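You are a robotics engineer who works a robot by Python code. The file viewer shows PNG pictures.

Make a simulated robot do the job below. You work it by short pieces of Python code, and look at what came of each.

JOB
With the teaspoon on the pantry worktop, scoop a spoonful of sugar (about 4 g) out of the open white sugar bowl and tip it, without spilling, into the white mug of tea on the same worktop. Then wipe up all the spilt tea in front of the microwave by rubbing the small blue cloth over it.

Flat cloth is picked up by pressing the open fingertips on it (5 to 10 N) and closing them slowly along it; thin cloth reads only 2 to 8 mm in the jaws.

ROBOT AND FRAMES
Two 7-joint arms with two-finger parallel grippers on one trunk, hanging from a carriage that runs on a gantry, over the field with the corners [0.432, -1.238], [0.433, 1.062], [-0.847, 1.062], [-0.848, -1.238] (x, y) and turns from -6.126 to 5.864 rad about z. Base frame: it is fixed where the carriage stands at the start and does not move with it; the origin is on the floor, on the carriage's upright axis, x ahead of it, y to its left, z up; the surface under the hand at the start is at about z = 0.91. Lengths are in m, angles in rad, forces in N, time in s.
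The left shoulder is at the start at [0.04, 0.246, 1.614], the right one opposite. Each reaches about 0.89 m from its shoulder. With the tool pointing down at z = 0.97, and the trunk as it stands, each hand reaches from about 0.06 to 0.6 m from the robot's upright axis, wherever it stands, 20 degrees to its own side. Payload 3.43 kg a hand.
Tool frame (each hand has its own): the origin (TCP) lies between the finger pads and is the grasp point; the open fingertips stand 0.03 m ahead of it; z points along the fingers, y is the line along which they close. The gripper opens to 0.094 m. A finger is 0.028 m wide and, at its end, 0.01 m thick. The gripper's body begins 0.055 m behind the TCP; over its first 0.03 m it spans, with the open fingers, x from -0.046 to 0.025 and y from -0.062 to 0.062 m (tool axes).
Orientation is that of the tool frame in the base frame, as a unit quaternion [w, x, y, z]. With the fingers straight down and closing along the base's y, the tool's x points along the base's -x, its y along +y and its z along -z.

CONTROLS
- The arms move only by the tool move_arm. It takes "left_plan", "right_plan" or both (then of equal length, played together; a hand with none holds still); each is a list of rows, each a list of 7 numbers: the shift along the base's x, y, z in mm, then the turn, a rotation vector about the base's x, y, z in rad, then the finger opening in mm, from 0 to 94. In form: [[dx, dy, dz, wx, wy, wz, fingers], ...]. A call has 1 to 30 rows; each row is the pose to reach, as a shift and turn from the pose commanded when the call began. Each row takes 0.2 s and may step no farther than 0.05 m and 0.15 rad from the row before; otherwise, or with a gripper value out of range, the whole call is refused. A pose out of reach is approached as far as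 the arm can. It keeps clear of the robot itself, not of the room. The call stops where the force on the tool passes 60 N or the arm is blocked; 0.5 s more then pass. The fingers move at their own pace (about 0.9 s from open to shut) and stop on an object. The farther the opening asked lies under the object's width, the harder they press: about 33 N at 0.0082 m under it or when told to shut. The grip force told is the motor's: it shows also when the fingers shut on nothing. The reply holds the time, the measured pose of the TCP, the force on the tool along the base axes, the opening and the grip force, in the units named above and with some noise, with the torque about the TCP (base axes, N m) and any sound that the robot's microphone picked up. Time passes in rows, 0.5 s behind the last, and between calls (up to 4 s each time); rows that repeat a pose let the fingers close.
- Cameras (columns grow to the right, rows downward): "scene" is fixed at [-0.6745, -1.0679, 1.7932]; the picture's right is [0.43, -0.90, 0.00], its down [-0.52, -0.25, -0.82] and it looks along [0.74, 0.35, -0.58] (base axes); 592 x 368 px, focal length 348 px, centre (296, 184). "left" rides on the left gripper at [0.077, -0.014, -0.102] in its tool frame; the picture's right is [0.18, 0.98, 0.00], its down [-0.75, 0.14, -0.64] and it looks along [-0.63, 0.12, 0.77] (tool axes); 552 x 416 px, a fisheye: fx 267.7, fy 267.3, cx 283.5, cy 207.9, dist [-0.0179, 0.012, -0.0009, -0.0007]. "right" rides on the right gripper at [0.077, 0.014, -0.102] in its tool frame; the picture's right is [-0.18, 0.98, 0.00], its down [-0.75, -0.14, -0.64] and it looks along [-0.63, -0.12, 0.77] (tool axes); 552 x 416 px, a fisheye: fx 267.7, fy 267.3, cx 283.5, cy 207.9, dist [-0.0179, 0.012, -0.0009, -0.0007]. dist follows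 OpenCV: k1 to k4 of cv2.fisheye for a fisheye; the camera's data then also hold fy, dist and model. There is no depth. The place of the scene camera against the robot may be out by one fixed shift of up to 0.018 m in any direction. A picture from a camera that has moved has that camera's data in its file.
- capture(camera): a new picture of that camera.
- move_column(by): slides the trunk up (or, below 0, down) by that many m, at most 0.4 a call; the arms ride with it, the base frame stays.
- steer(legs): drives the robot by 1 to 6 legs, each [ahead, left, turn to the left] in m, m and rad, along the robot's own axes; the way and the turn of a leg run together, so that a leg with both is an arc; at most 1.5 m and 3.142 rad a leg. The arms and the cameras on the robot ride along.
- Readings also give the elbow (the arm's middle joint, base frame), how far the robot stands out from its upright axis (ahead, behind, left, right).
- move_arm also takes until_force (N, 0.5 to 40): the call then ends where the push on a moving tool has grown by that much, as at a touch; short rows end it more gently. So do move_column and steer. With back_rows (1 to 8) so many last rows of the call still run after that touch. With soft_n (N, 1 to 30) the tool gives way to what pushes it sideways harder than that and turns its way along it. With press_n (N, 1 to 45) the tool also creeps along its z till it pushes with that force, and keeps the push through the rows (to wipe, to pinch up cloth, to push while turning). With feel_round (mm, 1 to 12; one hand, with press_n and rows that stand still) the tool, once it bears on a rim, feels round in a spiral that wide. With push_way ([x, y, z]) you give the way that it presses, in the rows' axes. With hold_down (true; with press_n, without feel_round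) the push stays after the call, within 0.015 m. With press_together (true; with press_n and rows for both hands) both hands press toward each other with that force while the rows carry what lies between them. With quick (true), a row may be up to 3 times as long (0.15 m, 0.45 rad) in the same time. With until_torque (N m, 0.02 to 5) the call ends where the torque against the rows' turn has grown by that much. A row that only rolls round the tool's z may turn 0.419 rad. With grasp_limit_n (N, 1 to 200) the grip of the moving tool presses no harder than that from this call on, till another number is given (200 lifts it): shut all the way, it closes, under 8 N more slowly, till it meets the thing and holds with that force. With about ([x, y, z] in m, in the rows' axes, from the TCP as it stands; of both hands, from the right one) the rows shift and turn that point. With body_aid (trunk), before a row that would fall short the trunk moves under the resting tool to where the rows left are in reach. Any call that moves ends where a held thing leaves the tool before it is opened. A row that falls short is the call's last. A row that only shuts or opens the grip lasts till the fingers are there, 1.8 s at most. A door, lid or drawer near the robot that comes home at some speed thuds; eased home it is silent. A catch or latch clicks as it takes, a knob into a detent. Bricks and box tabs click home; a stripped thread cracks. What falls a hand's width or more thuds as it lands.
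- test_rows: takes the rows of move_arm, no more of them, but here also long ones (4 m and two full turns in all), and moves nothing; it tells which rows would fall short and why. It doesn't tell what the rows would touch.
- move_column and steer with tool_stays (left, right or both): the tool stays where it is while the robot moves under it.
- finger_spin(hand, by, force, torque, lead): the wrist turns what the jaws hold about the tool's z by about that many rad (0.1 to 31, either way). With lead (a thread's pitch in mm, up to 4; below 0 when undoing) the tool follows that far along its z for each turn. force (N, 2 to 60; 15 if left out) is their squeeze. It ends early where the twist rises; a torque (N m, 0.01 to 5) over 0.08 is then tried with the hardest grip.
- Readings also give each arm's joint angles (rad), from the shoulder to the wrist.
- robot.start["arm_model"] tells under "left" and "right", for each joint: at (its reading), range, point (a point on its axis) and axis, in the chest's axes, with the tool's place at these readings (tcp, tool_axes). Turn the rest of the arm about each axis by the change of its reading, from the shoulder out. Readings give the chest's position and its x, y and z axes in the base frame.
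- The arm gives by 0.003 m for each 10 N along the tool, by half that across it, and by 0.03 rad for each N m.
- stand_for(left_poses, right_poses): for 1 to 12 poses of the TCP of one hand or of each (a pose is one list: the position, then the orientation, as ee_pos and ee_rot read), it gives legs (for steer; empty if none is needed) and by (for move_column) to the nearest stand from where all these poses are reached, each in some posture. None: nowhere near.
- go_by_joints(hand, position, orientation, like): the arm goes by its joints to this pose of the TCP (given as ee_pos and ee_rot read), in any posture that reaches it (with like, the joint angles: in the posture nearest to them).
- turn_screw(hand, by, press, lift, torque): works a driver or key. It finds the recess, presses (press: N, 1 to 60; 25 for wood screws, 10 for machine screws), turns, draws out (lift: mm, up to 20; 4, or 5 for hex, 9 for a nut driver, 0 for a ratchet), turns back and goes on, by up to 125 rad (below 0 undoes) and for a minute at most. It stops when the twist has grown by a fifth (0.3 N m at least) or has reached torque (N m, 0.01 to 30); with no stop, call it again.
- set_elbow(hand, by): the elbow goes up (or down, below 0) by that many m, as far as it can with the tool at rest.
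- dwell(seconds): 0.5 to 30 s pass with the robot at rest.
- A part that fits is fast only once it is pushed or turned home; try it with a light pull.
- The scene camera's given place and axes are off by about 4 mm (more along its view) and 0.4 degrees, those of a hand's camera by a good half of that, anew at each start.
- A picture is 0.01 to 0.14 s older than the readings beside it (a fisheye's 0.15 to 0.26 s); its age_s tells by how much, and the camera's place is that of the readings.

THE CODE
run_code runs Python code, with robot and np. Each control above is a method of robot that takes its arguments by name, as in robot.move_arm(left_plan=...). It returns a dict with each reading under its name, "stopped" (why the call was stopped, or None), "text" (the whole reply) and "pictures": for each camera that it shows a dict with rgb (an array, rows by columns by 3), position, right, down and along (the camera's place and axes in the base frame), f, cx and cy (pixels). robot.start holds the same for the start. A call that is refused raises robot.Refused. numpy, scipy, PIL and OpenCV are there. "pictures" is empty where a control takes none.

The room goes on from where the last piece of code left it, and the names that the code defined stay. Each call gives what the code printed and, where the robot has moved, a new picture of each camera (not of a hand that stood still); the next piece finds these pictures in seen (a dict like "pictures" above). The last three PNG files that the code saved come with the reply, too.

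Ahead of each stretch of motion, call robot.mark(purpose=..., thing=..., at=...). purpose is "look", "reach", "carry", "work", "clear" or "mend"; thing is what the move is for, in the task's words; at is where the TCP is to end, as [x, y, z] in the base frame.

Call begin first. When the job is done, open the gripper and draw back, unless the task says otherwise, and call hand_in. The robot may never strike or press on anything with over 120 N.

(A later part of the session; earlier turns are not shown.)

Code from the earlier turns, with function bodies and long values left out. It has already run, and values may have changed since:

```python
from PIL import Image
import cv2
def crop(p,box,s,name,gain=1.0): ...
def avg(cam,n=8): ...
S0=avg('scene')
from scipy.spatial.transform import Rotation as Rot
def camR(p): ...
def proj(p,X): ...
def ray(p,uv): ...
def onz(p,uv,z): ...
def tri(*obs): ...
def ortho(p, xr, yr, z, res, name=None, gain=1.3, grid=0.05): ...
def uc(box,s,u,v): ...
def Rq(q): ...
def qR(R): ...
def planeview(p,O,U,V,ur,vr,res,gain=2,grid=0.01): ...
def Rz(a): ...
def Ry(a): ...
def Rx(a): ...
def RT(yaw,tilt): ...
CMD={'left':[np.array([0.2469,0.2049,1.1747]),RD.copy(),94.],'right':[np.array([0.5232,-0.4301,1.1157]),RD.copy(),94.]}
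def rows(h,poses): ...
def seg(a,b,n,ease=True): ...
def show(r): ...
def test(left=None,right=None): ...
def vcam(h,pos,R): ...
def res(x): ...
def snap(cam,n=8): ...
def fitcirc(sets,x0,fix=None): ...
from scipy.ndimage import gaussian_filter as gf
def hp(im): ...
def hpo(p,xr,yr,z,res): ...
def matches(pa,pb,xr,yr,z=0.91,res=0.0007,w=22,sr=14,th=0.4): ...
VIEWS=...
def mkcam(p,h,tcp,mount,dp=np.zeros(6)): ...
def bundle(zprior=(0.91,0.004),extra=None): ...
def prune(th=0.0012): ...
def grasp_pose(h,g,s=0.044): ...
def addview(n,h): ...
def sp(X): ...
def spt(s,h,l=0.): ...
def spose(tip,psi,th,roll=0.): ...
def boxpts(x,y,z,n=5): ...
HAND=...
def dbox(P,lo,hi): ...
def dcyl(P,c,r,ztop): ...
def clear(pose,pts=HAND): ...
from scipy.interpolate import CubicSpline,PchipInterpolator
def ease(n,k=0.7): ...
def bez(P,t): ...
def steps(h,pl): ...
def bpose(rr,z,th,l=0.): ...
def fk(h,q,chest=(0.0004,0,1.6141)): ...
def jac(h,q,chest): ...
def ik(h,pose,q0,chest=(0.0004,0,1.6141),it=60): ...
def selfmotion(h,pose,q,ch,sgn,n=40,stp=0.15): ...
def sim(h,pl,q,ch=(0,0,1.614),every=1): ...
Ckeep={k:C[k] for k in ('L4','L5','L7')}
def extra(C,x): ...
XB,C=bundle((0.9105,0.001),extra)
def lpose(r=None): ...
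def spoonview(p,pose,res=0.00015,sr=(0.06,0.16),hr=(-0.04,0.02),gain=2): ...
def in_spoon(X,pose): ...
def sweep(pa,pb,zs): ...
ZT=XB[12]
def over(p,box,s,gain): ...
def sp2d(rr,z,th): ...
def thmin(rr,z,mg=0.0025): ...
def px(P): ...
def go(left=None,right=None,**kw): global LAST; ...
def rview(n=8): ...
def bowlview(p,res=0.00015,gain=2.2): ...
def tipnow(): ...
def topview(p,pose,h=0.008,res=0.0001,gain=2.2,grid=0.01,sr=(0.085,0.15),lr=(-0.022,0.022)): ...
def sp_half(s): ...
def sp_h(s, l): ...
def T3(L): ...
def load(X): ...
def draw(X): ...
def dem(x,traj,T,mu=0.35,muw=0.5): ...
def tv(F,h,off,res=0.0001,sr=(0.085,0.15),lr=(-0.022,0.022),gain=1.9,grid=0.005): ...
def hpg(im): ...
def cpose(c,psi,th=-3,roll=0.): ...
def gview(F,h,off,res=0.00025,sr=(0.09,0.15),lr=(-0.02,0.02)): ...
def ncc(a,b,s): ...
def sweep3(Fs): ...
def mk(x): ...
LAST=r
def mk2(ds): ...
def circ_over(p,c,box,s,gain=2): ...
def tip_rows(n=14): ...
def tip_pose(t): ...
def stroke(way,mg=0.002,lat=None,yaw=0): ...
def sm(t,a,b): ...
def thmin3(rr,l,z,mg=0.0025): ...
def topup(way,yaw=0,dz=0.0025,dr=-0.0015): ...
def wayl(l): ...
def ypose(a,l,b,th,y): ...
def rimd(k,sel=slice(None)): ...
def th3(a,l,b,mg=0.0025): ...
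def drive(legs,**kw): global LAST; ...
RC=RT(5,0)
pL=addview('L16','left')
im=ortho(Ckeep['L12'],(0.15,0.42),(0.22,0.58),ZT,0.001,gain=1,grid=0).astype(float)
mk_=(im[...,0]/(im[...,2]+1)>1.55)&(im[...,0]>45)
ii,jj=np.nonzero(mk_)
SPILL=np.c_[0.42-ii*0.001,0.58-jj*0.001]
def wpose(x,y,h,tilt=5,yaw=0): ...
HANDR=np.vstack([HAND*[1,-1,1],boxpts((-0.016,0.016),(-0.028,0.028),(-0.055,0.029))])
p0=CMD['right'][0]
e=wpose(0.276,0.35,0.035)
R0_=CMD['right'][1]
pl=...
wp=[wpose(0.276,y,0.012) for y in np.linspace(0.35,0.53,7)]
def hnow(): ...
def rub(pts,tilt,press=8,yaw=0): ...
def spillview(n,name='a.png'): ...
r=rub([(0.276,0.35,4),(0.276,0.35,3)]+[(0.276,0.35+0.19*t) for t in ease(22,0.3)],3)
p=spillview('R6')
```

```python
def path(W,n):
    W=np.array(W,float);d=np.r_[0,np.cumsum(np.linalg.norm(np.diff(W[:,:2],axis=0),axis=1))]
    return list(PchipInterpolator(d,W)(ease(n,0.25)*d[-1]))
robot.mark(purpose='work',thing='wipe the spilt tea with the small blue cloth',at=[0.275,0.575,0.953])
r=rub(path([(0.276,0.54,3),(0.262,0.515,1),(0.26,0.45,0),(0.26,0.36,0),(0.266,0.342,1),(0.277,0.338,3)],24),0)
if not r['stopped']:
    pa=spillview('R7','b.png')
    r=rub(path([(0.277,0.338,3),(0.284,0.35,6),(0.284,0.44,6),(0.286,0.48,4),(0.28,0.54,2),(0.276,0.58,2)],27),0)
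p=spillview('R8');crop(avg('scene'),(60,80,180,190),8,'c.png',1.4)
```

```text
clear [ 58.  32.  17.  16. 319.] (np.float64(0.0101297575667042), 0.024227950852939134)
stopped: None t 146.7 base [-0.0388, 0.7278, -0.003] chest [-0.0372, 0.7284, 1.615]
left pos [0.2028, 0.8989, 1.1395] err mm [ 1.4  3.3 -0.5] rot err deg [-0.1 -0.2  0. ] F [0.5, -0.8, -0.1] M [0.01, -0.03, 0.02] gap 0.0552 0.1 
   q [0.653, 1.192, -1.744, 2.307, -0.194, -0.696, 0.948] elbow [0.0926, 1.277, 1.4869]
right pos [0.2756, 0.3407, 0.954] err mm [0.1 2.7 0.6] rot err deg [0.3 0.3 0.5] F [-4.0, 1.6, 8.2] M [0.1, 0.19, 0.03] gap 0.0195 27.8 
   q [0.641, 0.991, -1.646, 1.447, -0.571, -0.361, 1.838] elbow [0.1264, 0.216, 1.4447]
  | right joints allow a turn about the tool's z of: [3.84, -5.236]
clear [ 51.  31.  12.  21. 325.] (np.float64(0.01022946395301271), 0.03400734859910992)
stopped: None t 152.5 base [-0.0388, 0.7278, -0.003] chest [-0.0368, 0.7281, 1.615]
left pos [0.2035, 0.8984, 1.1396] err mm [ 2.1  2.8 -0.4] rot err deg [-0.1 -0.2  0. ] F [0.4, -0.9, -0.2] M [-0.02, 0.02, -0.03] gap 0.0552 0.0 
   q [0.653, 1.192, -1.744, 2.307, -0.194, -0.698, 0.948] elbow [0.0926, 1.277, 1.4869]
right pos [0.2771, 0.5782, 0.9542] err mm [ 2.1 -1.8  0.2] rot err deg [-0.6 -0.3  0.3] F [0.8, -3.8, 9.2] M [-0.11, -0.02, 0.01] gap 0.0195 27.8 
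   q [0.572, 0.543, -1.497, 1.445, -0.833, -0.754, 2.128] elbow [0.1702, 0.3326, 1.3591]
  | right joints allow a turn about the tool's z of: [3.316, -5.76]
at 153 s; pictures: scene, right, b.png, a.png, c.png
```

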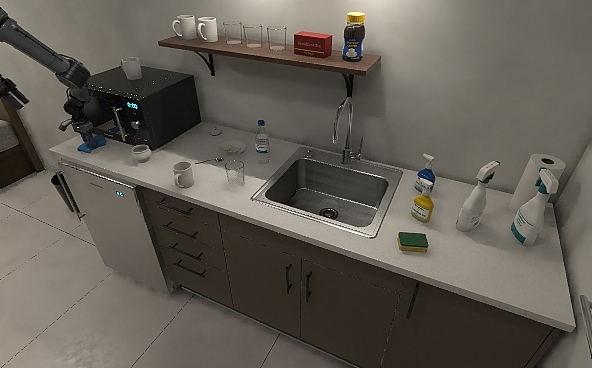

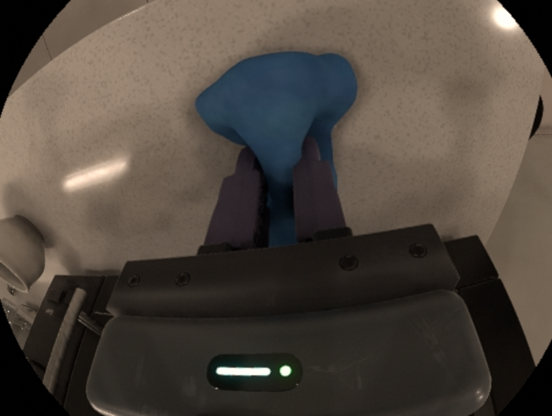

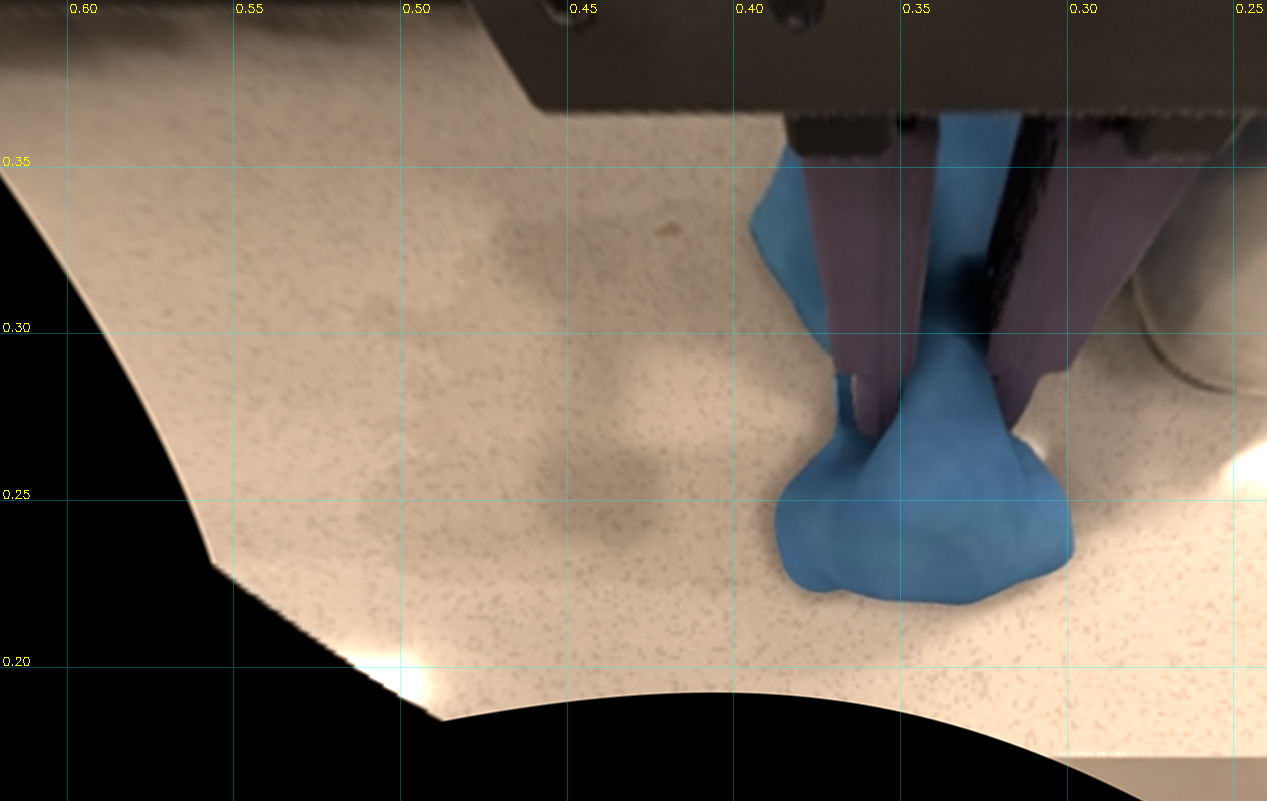

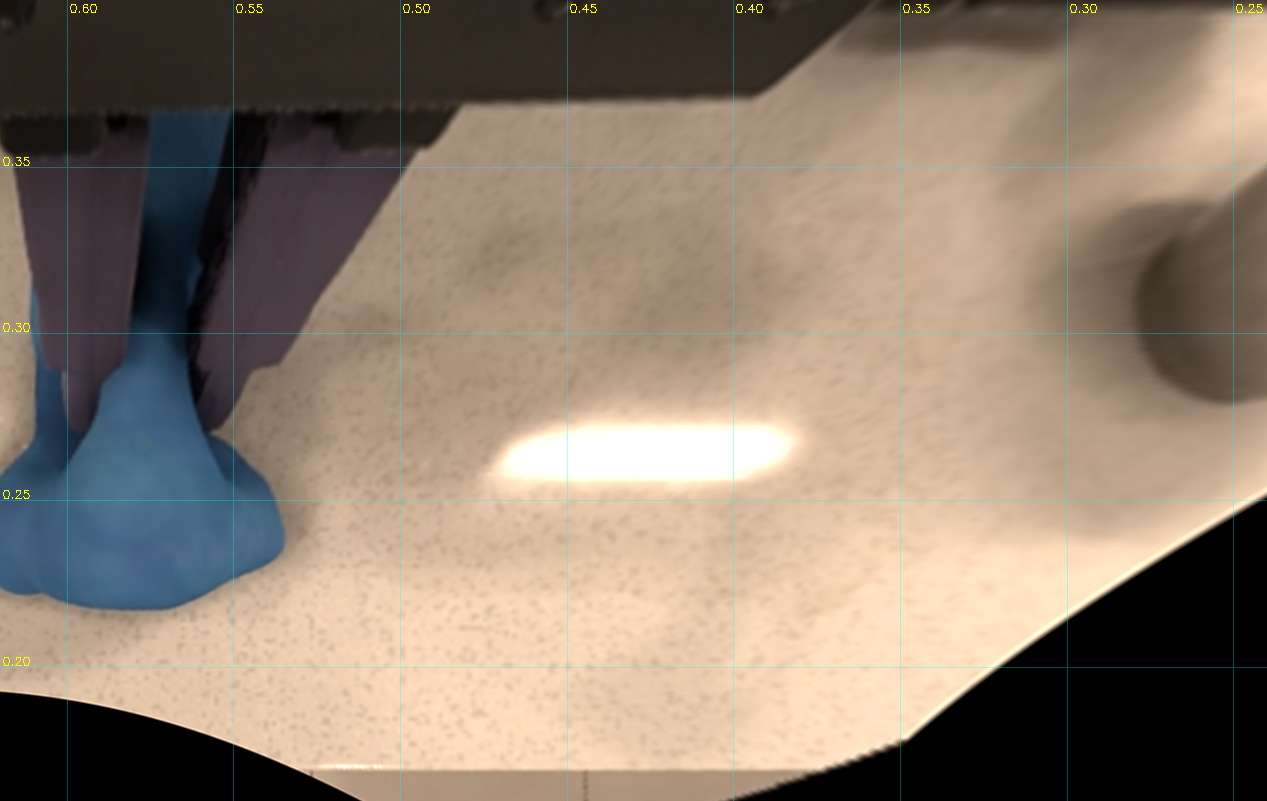

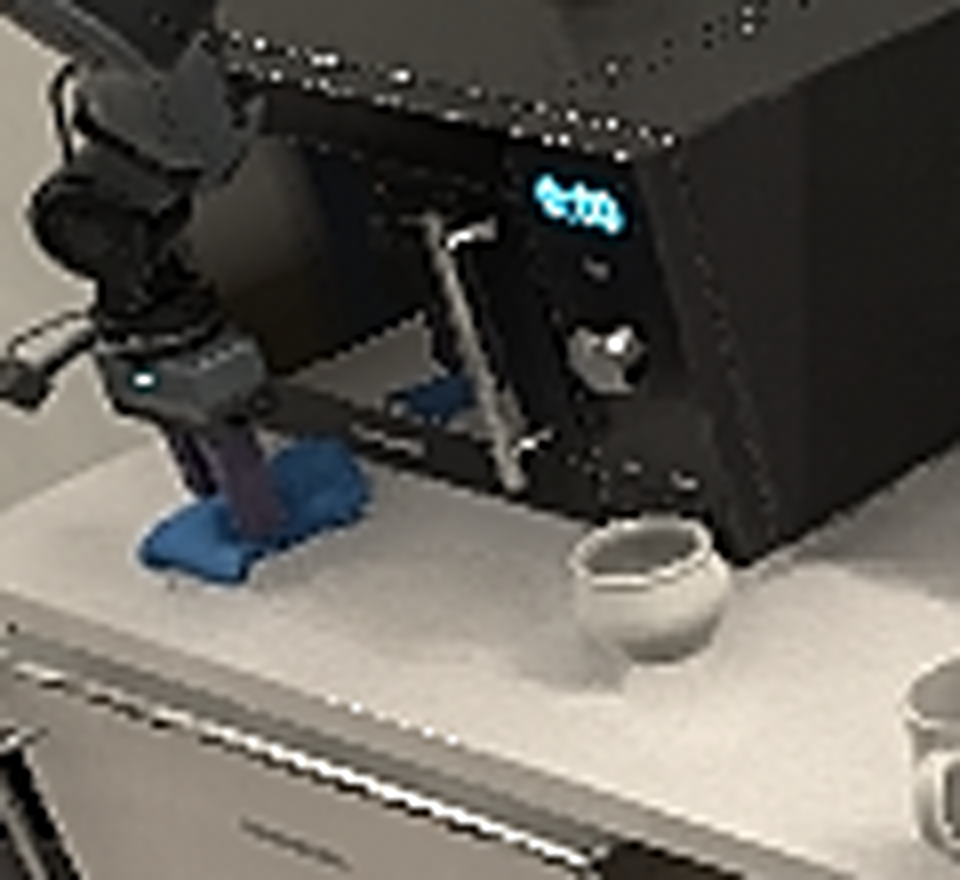

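```python
robot.mark(purpose='work',thing='wipe the last film of tea with the small blue cloth',at=[0.27,0.58,0.953])
r=rub(path([(0.276,0.58,2),(0.292,0.55,4),(0.297,0.51,6),(0.297,0.47,10),(0.295,0.44,13),(0.295,0.38,13),(0.287,0.355,8),(0.275,0.345,3)],28),0,press=10)
if not r['stopped']:
    pa=spillview('R9','b.png')
    r=rub(path([(0.275,0.345,3),(0.264,0.36,1),(0.264,0.44,1),(0.266,0.5,1),(0.272,0.55,2),(0.276,0.58,2)],27),0,press=10)
p=spillview('R10');crop(avg('scene'),(60,80,180,190),8,'c.png',1.4)
```

```text
clear [ 43.  33.  12.  24. 326.] (np.float64(0.009985435991810324), 0.042187761908614084)
stopped: None t 158.7 base [-0.0388, 0.7278, -0.003] chest [-0.0365, 0.7285, 1.615]
left pos [0.2054, 0.8987, 1.1394] err mm [ 4.   3.1 -0.6] rot err deg [-0.1 -0.3  0.2] F [-0.1, -0.6, -0.3] M [0.01, -0.03, -0.01] gap 0.0552 0.1 
   q [0.653, 1.192, -1.744, 2.307, -0.194, -0.696, 0.948] elbow [0.0926, 1.277, 1.4869]
right pos [0.2781, 0.3474, 0.9545] err mm [4.6 2.4 0.3] rot err deg [ 0.6 -0.9  0.4] F [3.1, 2.4, 9.4] M [0.19, -0.16, 0.05] gap 0.0195 27.8 
   q [0.548, 0.986, -1.511, 1.449, -0.581, -0.4, 1.784] elbow [0.1134, 0.2189, 1.4347]
  | right joints allow a turn about the tool's z of: [3.84, -5.236]
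clear [ 58.  37.  20.  30. 332.] (np.float64(0.01004016752735637), 0.0169023255725036)
stopped: None t 164.5 base [-0.0388, 0.7278, -0.003] chest [-0.0369, 0.7281, 1.615]
left pos [0.2033, 0.8985, 1.1394] err mm [ 1.9  2.9 -0.6] rot err deg [-0.1 -0.2  0. ] F [0.4, 0.2, -0.1] M [0.02, 0.01, 0.0] gap 0.0552 0.2 
   q [0.653, 1.192, -1.744, 2.307, -0.194, -0.698, 0.948] elbow [0.0926, 1.277, 1.4869]
right pos [0.2764, 0.5782, 0.9533] err mm [ 1.4 -1.8 -1.2] rot err deg [-0.2 -0.1  0.1] F [-0.4, -3.6, 9.5] M [-0.13, -0.03, 0.04] gap 0.0195 27.6 
   q [0.517, 0.545, -1.414, 1.44, -0.84, -0.784, 2.072] elbow [0.1592, 0.3324, 1.3511]
  | right joints allow a turn about the tool's z of: [3.316, -5.76]
at 165 s; pictures: scene, b.png, a.png, c.png
```

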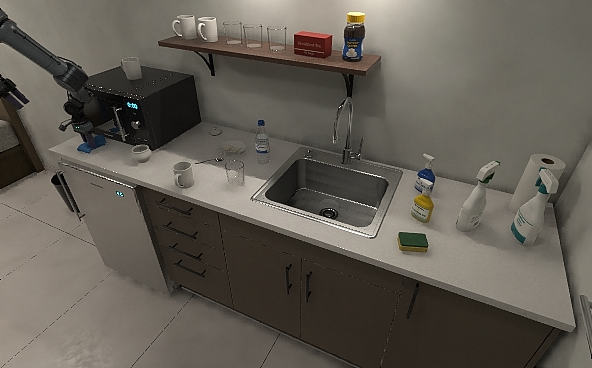

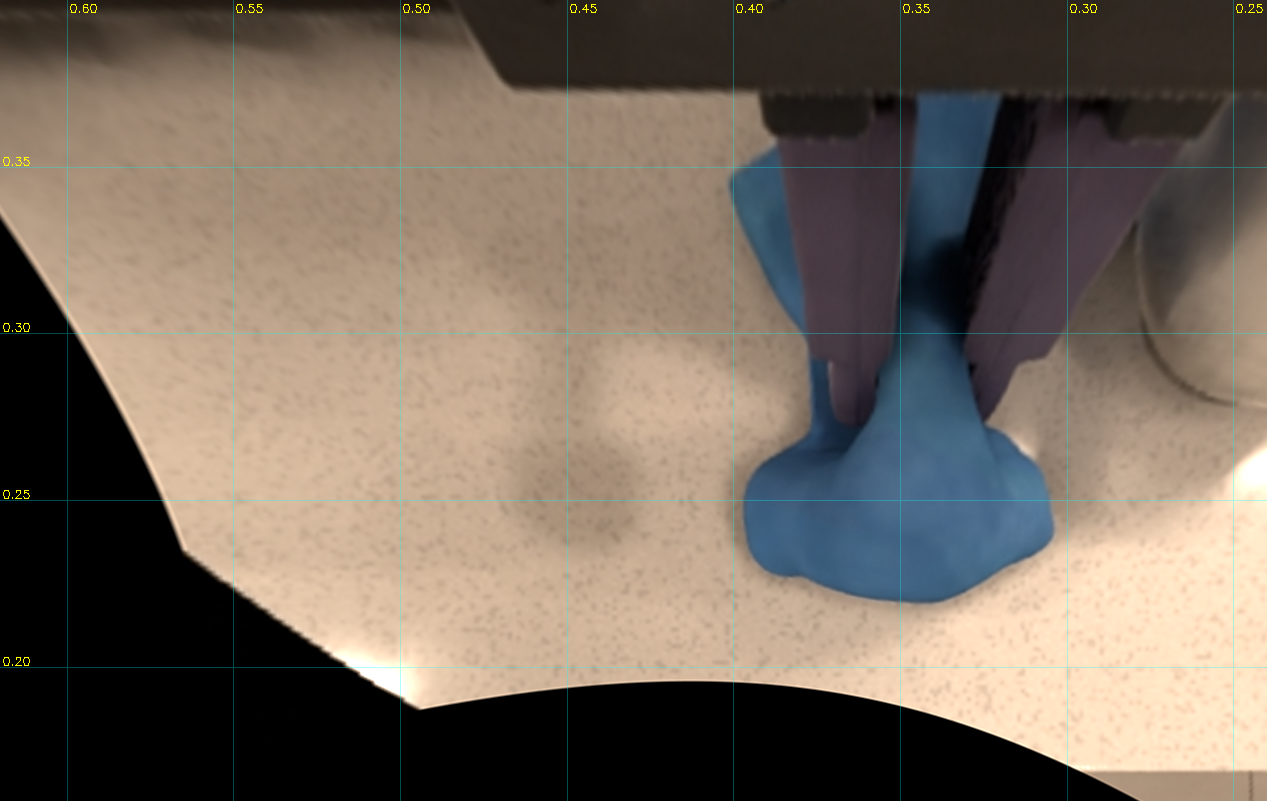

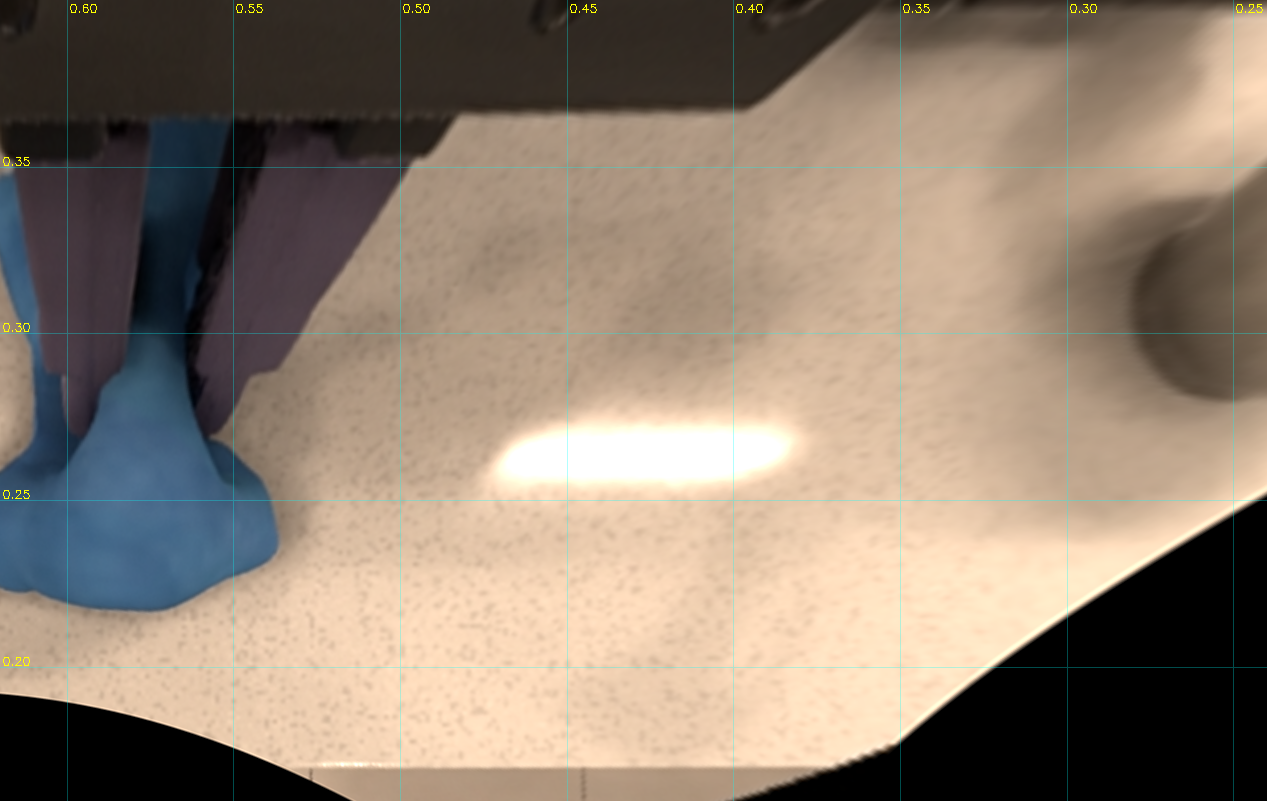

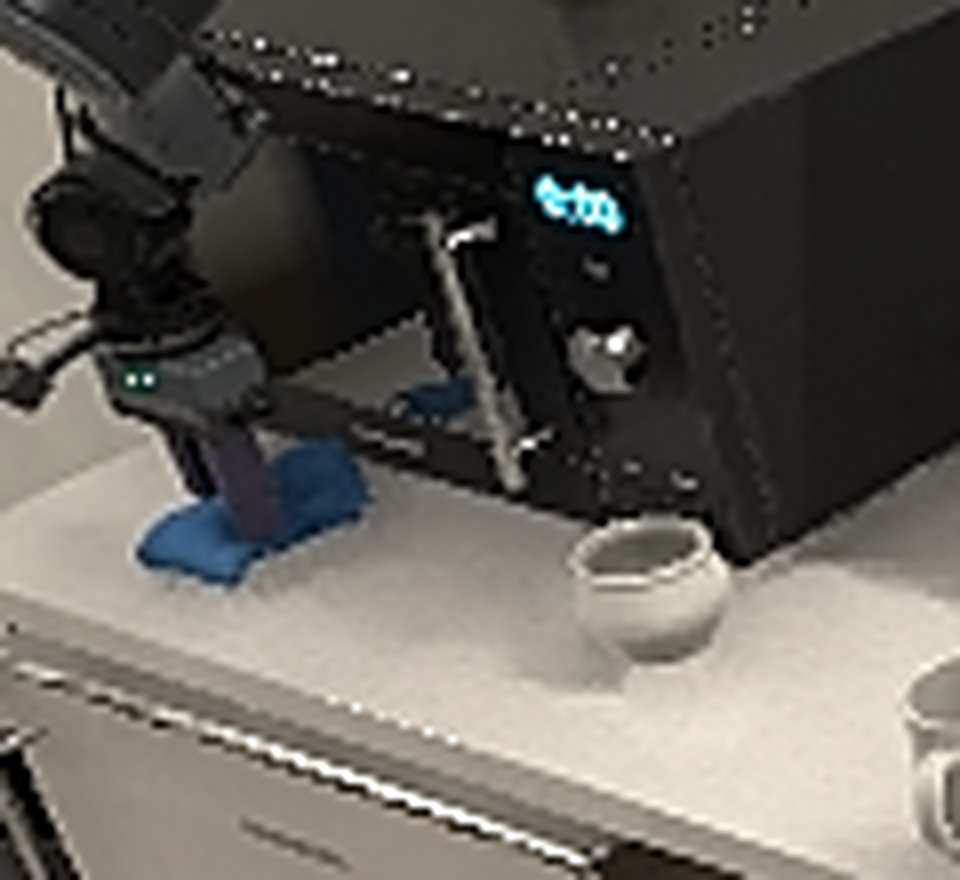

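```python
def oo(p,res=0.001): 
    xs=np.arange(0.38,0.18,-res);ys=np.arange(0.60,0.30,-res);X,Y=np.meshgrid(xs,ys,indexing='ij');uv=proj(p,np.stack([X,Y,0*X+ZT],-1)).astype(np.float32)
    return cv2.remap(p['rgb'].astype(np.float32),uv[...,0],uv[...,1],cv2.INTER_LINEAR)
O={k:oo(C[k]) for k in ('R6','R7','R8','R9','R10')}
for k,v in O.items(): print(k,np.round(v[:,112:132].mean((1,2))[10:190:6]).astype(int))
def vis(a,lo,hi): return cv2.resize(np.clip((a-lo)/(hi-lo)*255,0,255).astype(np.uint8),None,fx=1.6,fy=1.6)
lg={k:gf(np.log(v.mean(2)+1),2) for k,v in O.items()};col={k:gf(np.log((v[...,0]+1)/(v[...,2]+1)),2) for k,v in O.items()}
m=np.median(col['R10'])
Image.fromarray(np.vstack([np.hstack([vis(lg[a]-lg[b],-0.1,0.1) for a,b in (('R6','R10'),('R8','R10'),('R7','R9'))]),np.hstack([vis(col[k],m-0.06,m+0.06) for k in ('R6','R8','R10')]),np.hstack([vis(lg[k],4.3,4.9) for k in ('R9','R8','R10')])])).save('a.png')
```

```text
R6 [ 25  10  19  32  35  37  39  46  53  59  70  76  69  75  78  80  80  74  72  87  78  82  81  96 111 125 124 126 124 127]
R7 [ 78  79  81  81  82  87  91  92  92  95  97  96  97  98  98  99 101 101  99 100 100 100  97 104 108 111 110 113 118 120]
R8 [ 32  72  85  85  85  86  85  83  81  83  87  89  88  88  86  90  92  95 104 111 112 111 109 111 119 127 126 127 125 128]
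R9 [ 76  79  81  80  80  82  83  84  86  89  94  97  99 102 101 103 105 103 102 102 101 102 102 103 108 111 109 111 111 114]
R10 [ 24  68  84  86  86  88  87  84  83  84  88  91  92  92  90  94  96 100 110 117 118 117 115 117 125 128 128 128 127 129]
at 165 s; pictures: a.png
```

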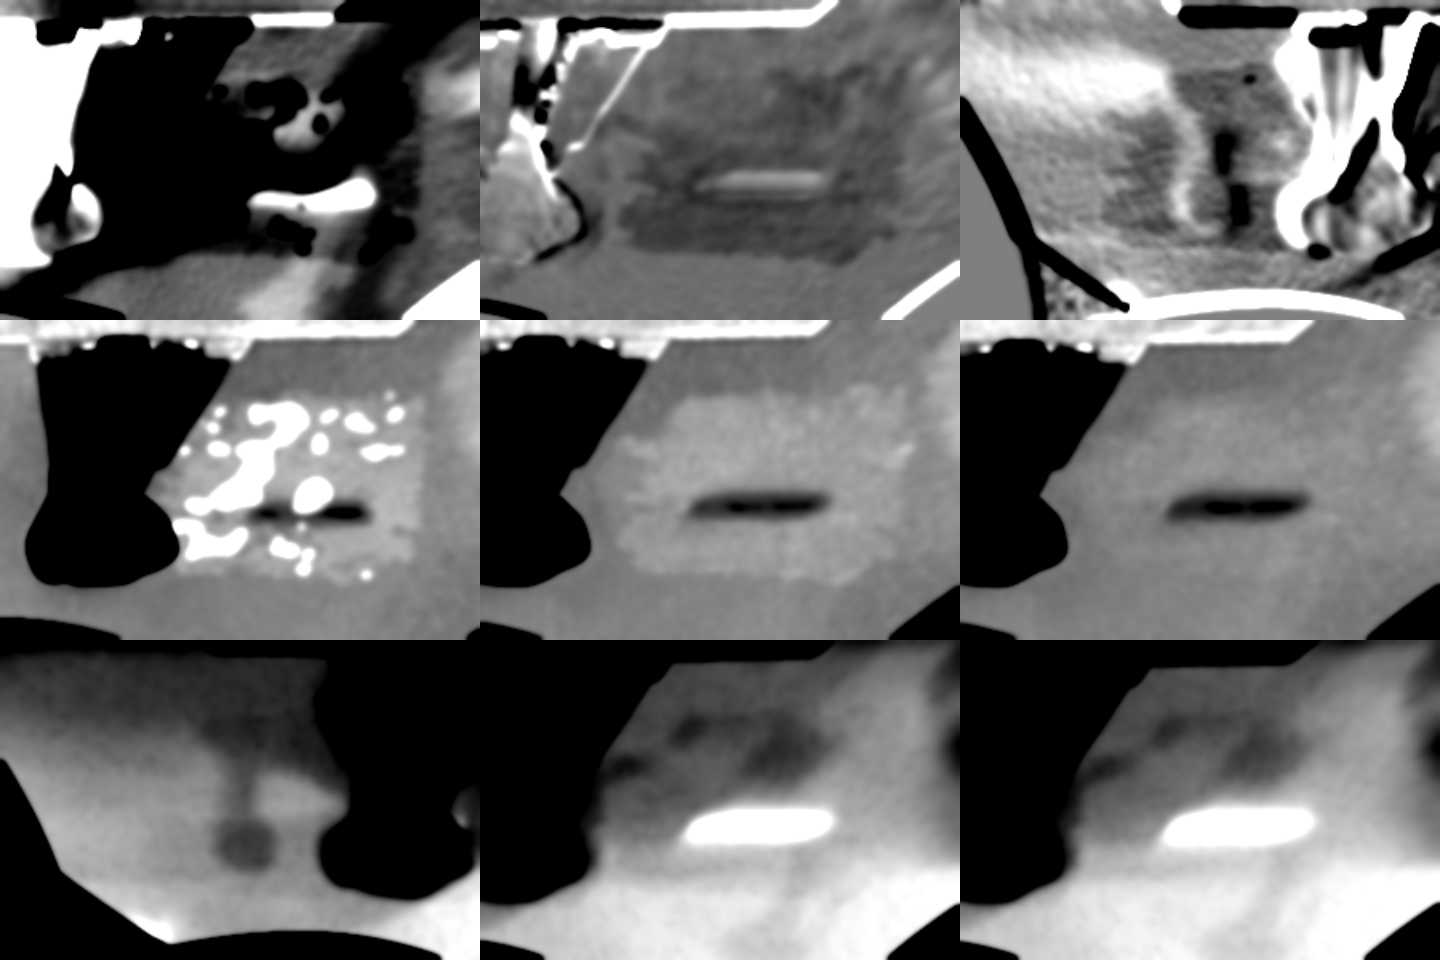

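```python
p0=CMD['right'][0];e=np.array([0.215,0.36,1.128])
pl=[[bez([p0,p0+[-0.01,0,0.07],e+[0,0.13,0],e],t),RT(0,2+10*t),0.] for t in ease(13,0.7)]
print(steps('right',pl),np.min([clear(k,np.vstack([HANDR,boxpts((-0.085,0.075),(-0.05,0.05),(-0.02,0.055))])) for k in pl],0))
robot.mark(purpose='carry',thing='small blue cloth back to its place',at=[0.282,-1.292,0.955])
r=go(right=pl)
p=addview('R11','right');VIEWS.pop('R11');ortho(p,(0.15,0.42),(0.22,0.72),ZT,0.0004,'a.png',gain=1.6)
pL=addview('L17','left');VIEWS.pop('L17');crop(pL,(100,30,260,230),5,'b.png',1.4);crop(avg('scene'),(40,100,180,190),8,'c.png',1.3)
```

```text
(np.float64(0.03417410991416058), 0.018096768484492855) [ 16.  39.  17. 109. 347.]
stopped: None t 167.6 base [-0.0388, 0.7278, -0.003] chest [-0.0371, 0.7292, 1.6139]
left pos [0.2033, 0.9003, 1.1403] err mm [1.9 4.7 0.3] rot err deg [ 0.1 -0.1  0.1] F [1.1, -0.4, 0.5] M [0.04, 0.02, 0.0] gap 0.0552 0.1 
   q [0.653, 1.192, -1.744, 2.307, -0.194, -0.696, 0.946] elbow [0.0926, 1.277, 1.4869]
right pos [0.2159, 0.3605, 1.1241] err mm [ 0.9  0.5 -3.9] rot err deg [ 0.3 -0.1  0. ] F [0.0, 0.0, -1.0] M [0.0, 0.02, 0.09] gap 0.0194 27.6 
   q [0.379, 1.461, -1.3, 2.194, -0.562, -0.654, 1.902] elbow [0.0342, 0.147, 1.5554]
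  | right joints allow a turn about the tool's z of: [1.047, -4.887]
at 168 s; pictures: scene, right, a.png, b.png, c.png
```

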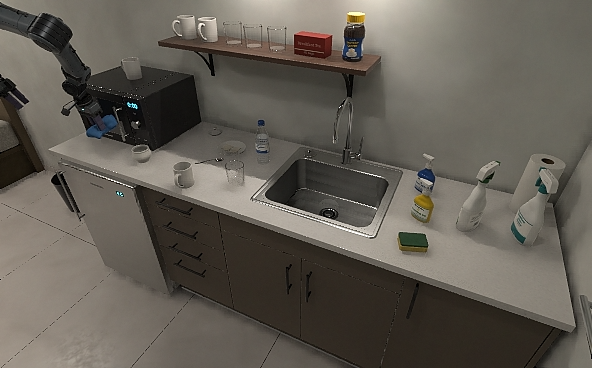

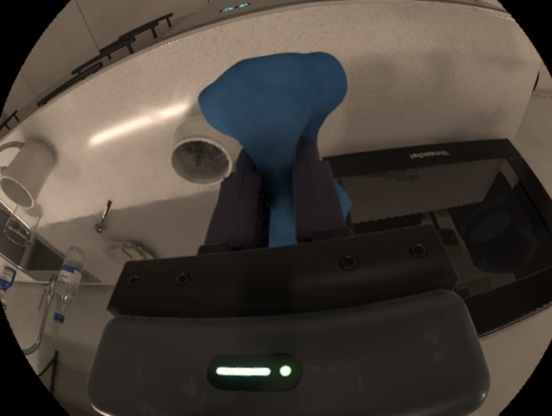

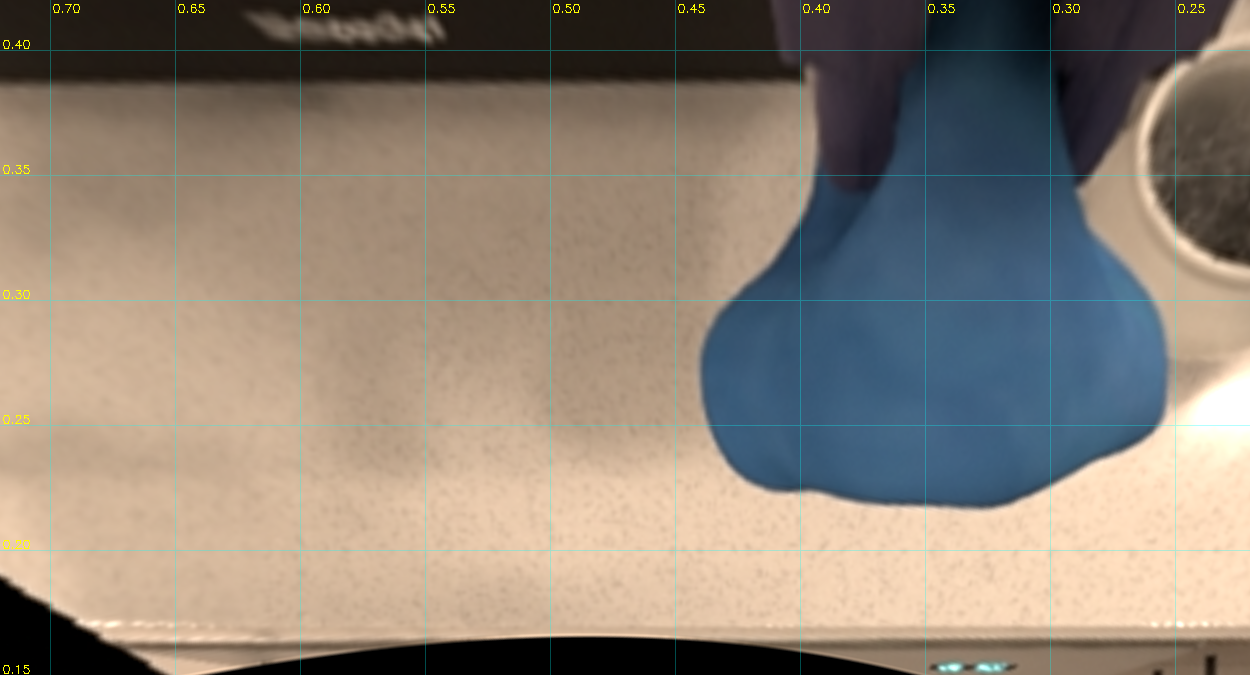

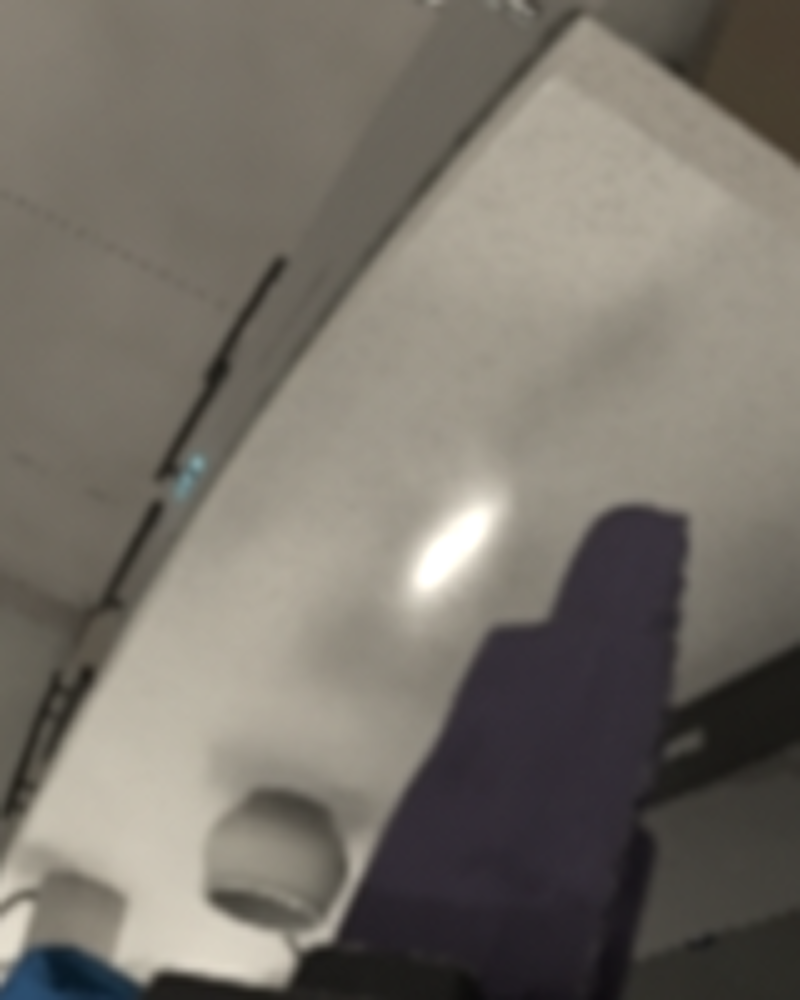

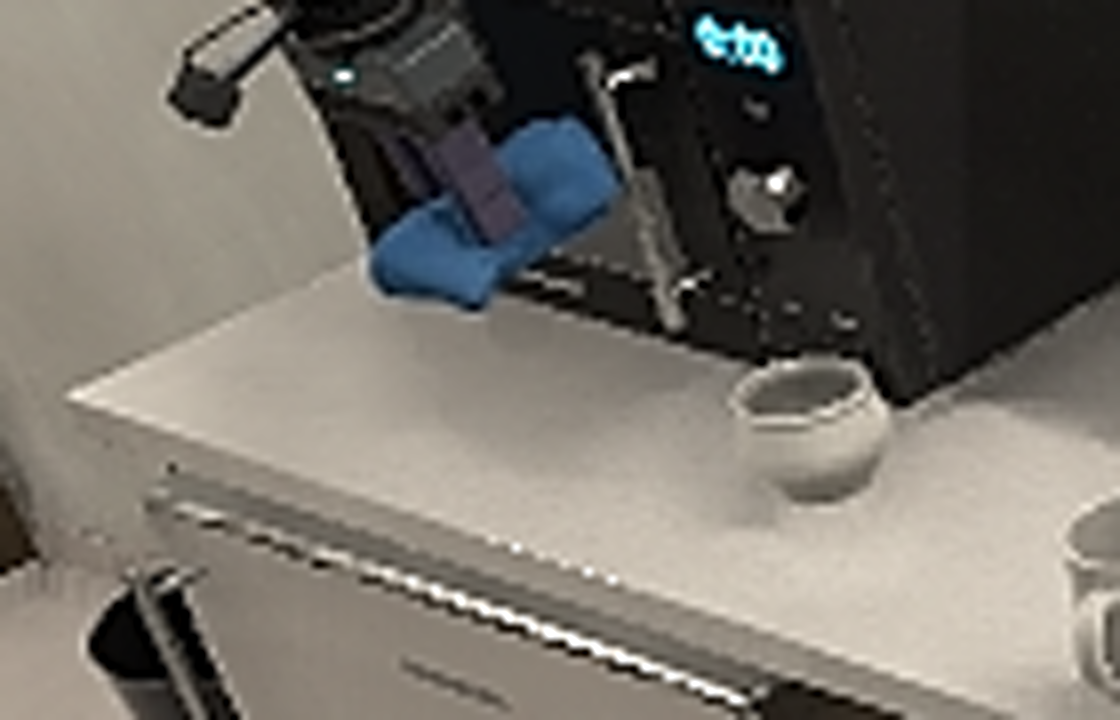

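```python
r=drive([[0.008,-1.495,0]])
if not r['stopped']:
    CMD['right'][0]=np.array(r['right_ee_pos'])
    p0=CMD['right'][0];e=np.array([0.282,-1.292,0.975])
    pl=[[bez([p0,e+[0,0.01,0.11],e],t),RT(5*t,12*(1-t)),0.] for t in ease(12,0.7)];print(steps('right',pl))
    sim('right',pl,r['right_joint angles'],r['chest position'],every=4)
    r=go(right=pl)
    if not r['stopped']:
        r=go(right=[[np.array([*e[:2],z]),RC,0.] for z in (0.969,0.964,0.960,0.958,0.956,0.954,0.953)],until_force=3)
crop(avg('scene'),(40,100,260,210),6,'c.png',1.3)
```

```text
stopped: None t 175.5 base [-0.0302, -0.759, 0.002] chest [-0.031, -0.7622, 1.6151]
left pos [0.2099, -0.5935, 1.1404] err mm [ 0.7 -3.5  0.4] rot err deg [ 0.  -0.2 -0.1] F [0.2, 0.3, -0.2] M [-0.01, 0.02, 0.02] gap 0.0552 0.1 
   q [0.653, 1.192, -1.744, 2.307, -0.194, -0.696, 0.946] elbow [0.098, -0.2123, 1.4876]
right pos [0.2214, -1.131, 1.1235] err mm [-4.  -5.5 -4.5] rot err deg [ 0.3 -0.1 -0.1] F [-0.7, 0.4, 0.8] M [0.01, 0.0, 0.08] gap 0.0194 27.2 
   q [0.379, 1.461, -1.3, 2.196, -0.564, -0.654, 1.904] elbow [0.04, -1.3425, 1.5557]
[0.286, 0.094, 0.62, 0.651]
(np.float64(0.027273036464449354), 0.025341529650556235)
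4 [ 0.41  1.45 -1.28  1.94 -0.61 -0.42  1.79] 0.0 [ 0.05 -1.34  1.56] [ 0.22 -1.24  1.36] 0.11 0.09
8 [ 0.45  1.28 -1.28  1.51 -0.69 -0.22  1.58] 0.0 [ 0.07 -1.32  1.51] [ 0.26 -1.29  1.3 ] 0.127 0.11
12 [ 0.47  1.11 -1.31  1.21 -0.71 -0.14  1.46] 0.0 [ 0.1  -1.3   1.46] [ 0.28 -1.3   1.24] 0.108 0.04
stopped: None t 178.7 base [-0.0302, -0.7592, 0.002] chest [-0.0309, -0.7625, 1.6151]
left pos [0.2103, -0.5934, 1.1393] err mm [ 1.1 -3.4 -0.7] rot err deg [ 0.  -0.2 -0.1] F [-0.5, 1.0, -0.4] M [0.0, -0.01, 0.01] gap 0.0552 0.0 
   q [0.653, 1.19, -1.744, 2.307, -0.194, -0.696, 0.946] elbow [0.098, -0.2123, 1.4876]
right pos [0.2828, -1.2923, 0.9753] err mm [ 0.8 -0.3  0.3] rot err deg [ 0.4 -0.2 -0.3] F [0.5, -0.1, -0.1] M [0.0, -0.03, -0.05] gap 0.0194 26.9 
   q [0.452, 1.105, -1.272, 1.211, -0.719, -0.148, 1.445] elbow [0.0936, -1.3005, 1.4559]
  | right joints allow a turn about the tool's z of: [6.283, -4.887]
stopped: stopped in row 6 (right hand): the force on the tool changed by as much as was asked; the commanded pose now lies on the row's line, as far along as the tool got t 180.5 base [-0.0302, -0.7592, 0.002] chest [-0.0309, -0.7626, 1.6151]
left pos [0.2104, -0.5936, 1.1392] err mm [ 1.2 -3.6 -0.8] rot err deg [ 0.  -0.2 -0.1] F [0.0, -0.4, -1.0] M [-0.03, 0.02, 0.04] gap 0.0552 0.0 
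   q [0.653, 1.19, -1.744, 2.307, -0.194, -0.696, 0.946] elbow [0.098, -0.2123, 1.4876]
right pos [0.2835, -1.2937, 0.9592] err mm [ 1.5 -1.7  0. ] rot err deg [ 0.4 -0.2 -0.3] F [0.2, -0.5, 2.0] M [0.0, -0.01, -0.13] gap 0.0194 27.3 
   q [0.443, 1.059, -1.278, 1.136, -0.696, -0.133, 1.417] elbow [0.0993, -1.2909, 1.4472]
  | right joints allow a turn about the tool's z of: [6.283, -4.887]
  | stopped in row 6 (right hand): the force on the tool changed by as much as was asked; the commanded pose now lies on the row's line, as far along as the tool got
at 180 s; pictures: scene, right, left, c.png
```

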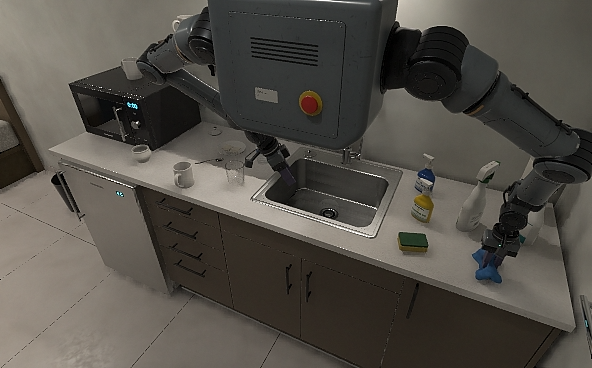

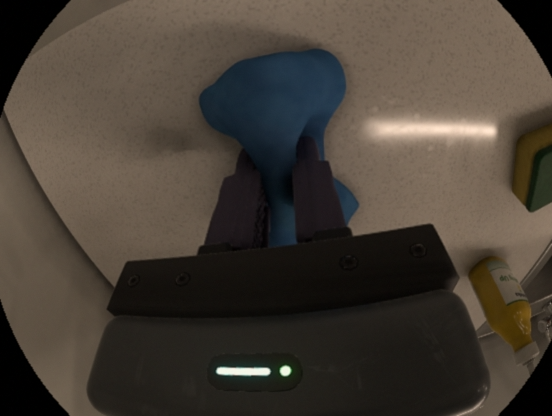

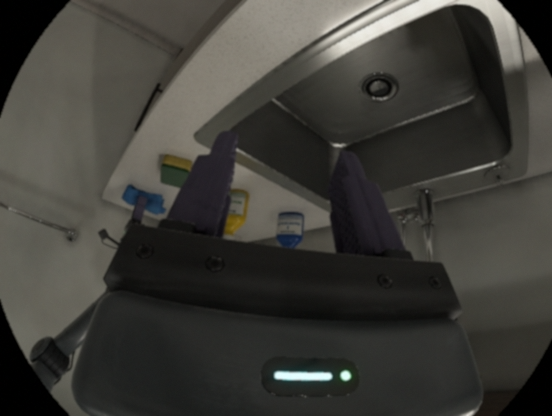

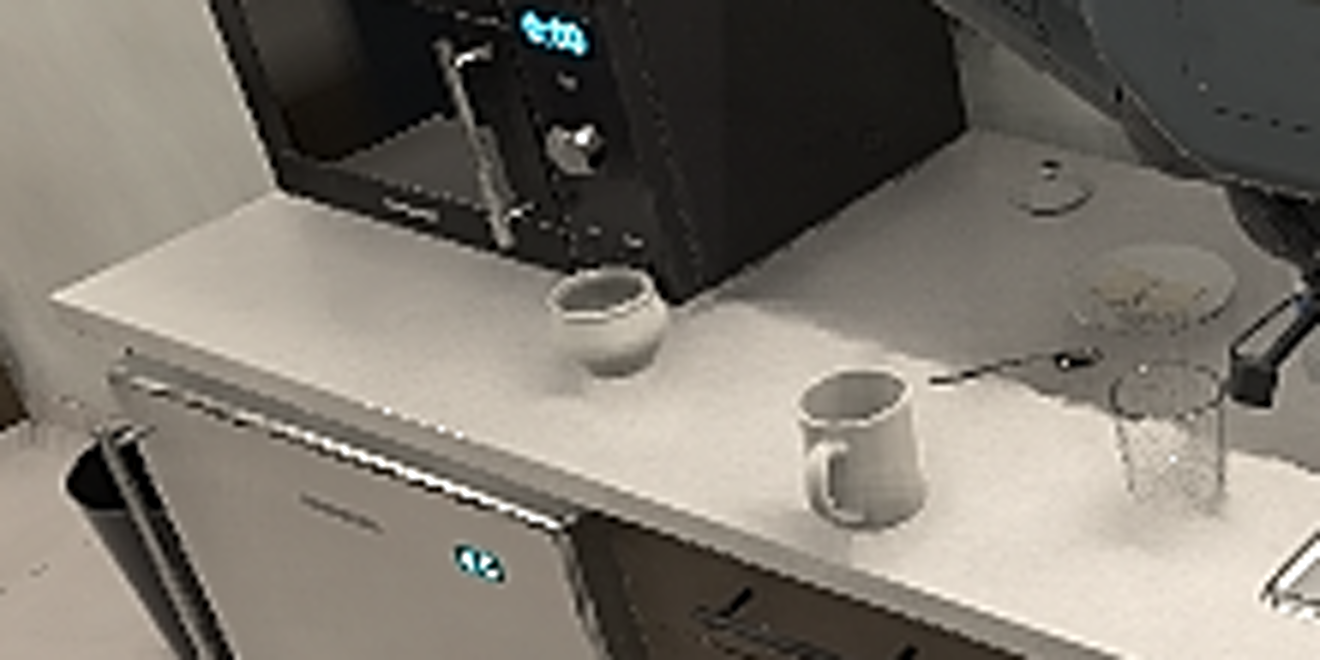

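```python
p0=CMD['right'][0];e=np.array([0.25,-1.22,1.12])
pl=[[p0,RC,g_] for g_ in (30,45,60,75)]+[[bez([p0,p0+[0,0,0.1],e],t),RC,min(94,80+60*t)] for t in ease(9,0.8)]
robot.mark(purpose='clear',thing='small blue cloth',at=[float(x) for x in e])
r=go(right=pl)
SE=avg('scene')
Image.fromarray(cv2.resize(np.clip(np.vstack([S0['rgb'][:310],SE['rgb'][:310]])*1.25,0,255).astype(np.uint8),None,fx=2,fy=2,interpolation=cv2.INTER_CUBIC)).save('a.png')
```

```text
stopped: None t 184.0 base [-0.0302, -0.7592, 0.002] chest [-0.0309, -0.7625, 1.6151]
left pos [0.2104, -0.5933, 1.1393] err mm [ 1.2 -3.3 -0.7] rot err deg [ 0.  -0.2 -0.1] F [-0.8, -0.3, -0.8] M [-0.02, -0.01, 0.01] gap 0.0552 0.0 
   q [0.653, 1.192, -1.744, 2.307, -0.194, -0.696, 0.946] elbow [0.098, -0.2123, 1.4876]
right pos [0.2504, -1.2214, 1.12] err mm [ 0.4 -1.4  0. ] rot err deg [ 0.1 -0.2  0.2] F [1.6, 0.2, -0.2] M [-0.02, 0.0, -0.06] gap 0.094 0.0 
   q [0.449, 1.44, -1.157, 1.908, -0.92, -0.326, 1.805] elbow [0.0498, -1.3432, 1.5541]
  | right joints allow a turn about the tool's z of: [1.222, -4.712]
at 184 s; pictures: scene, right, a.png
```

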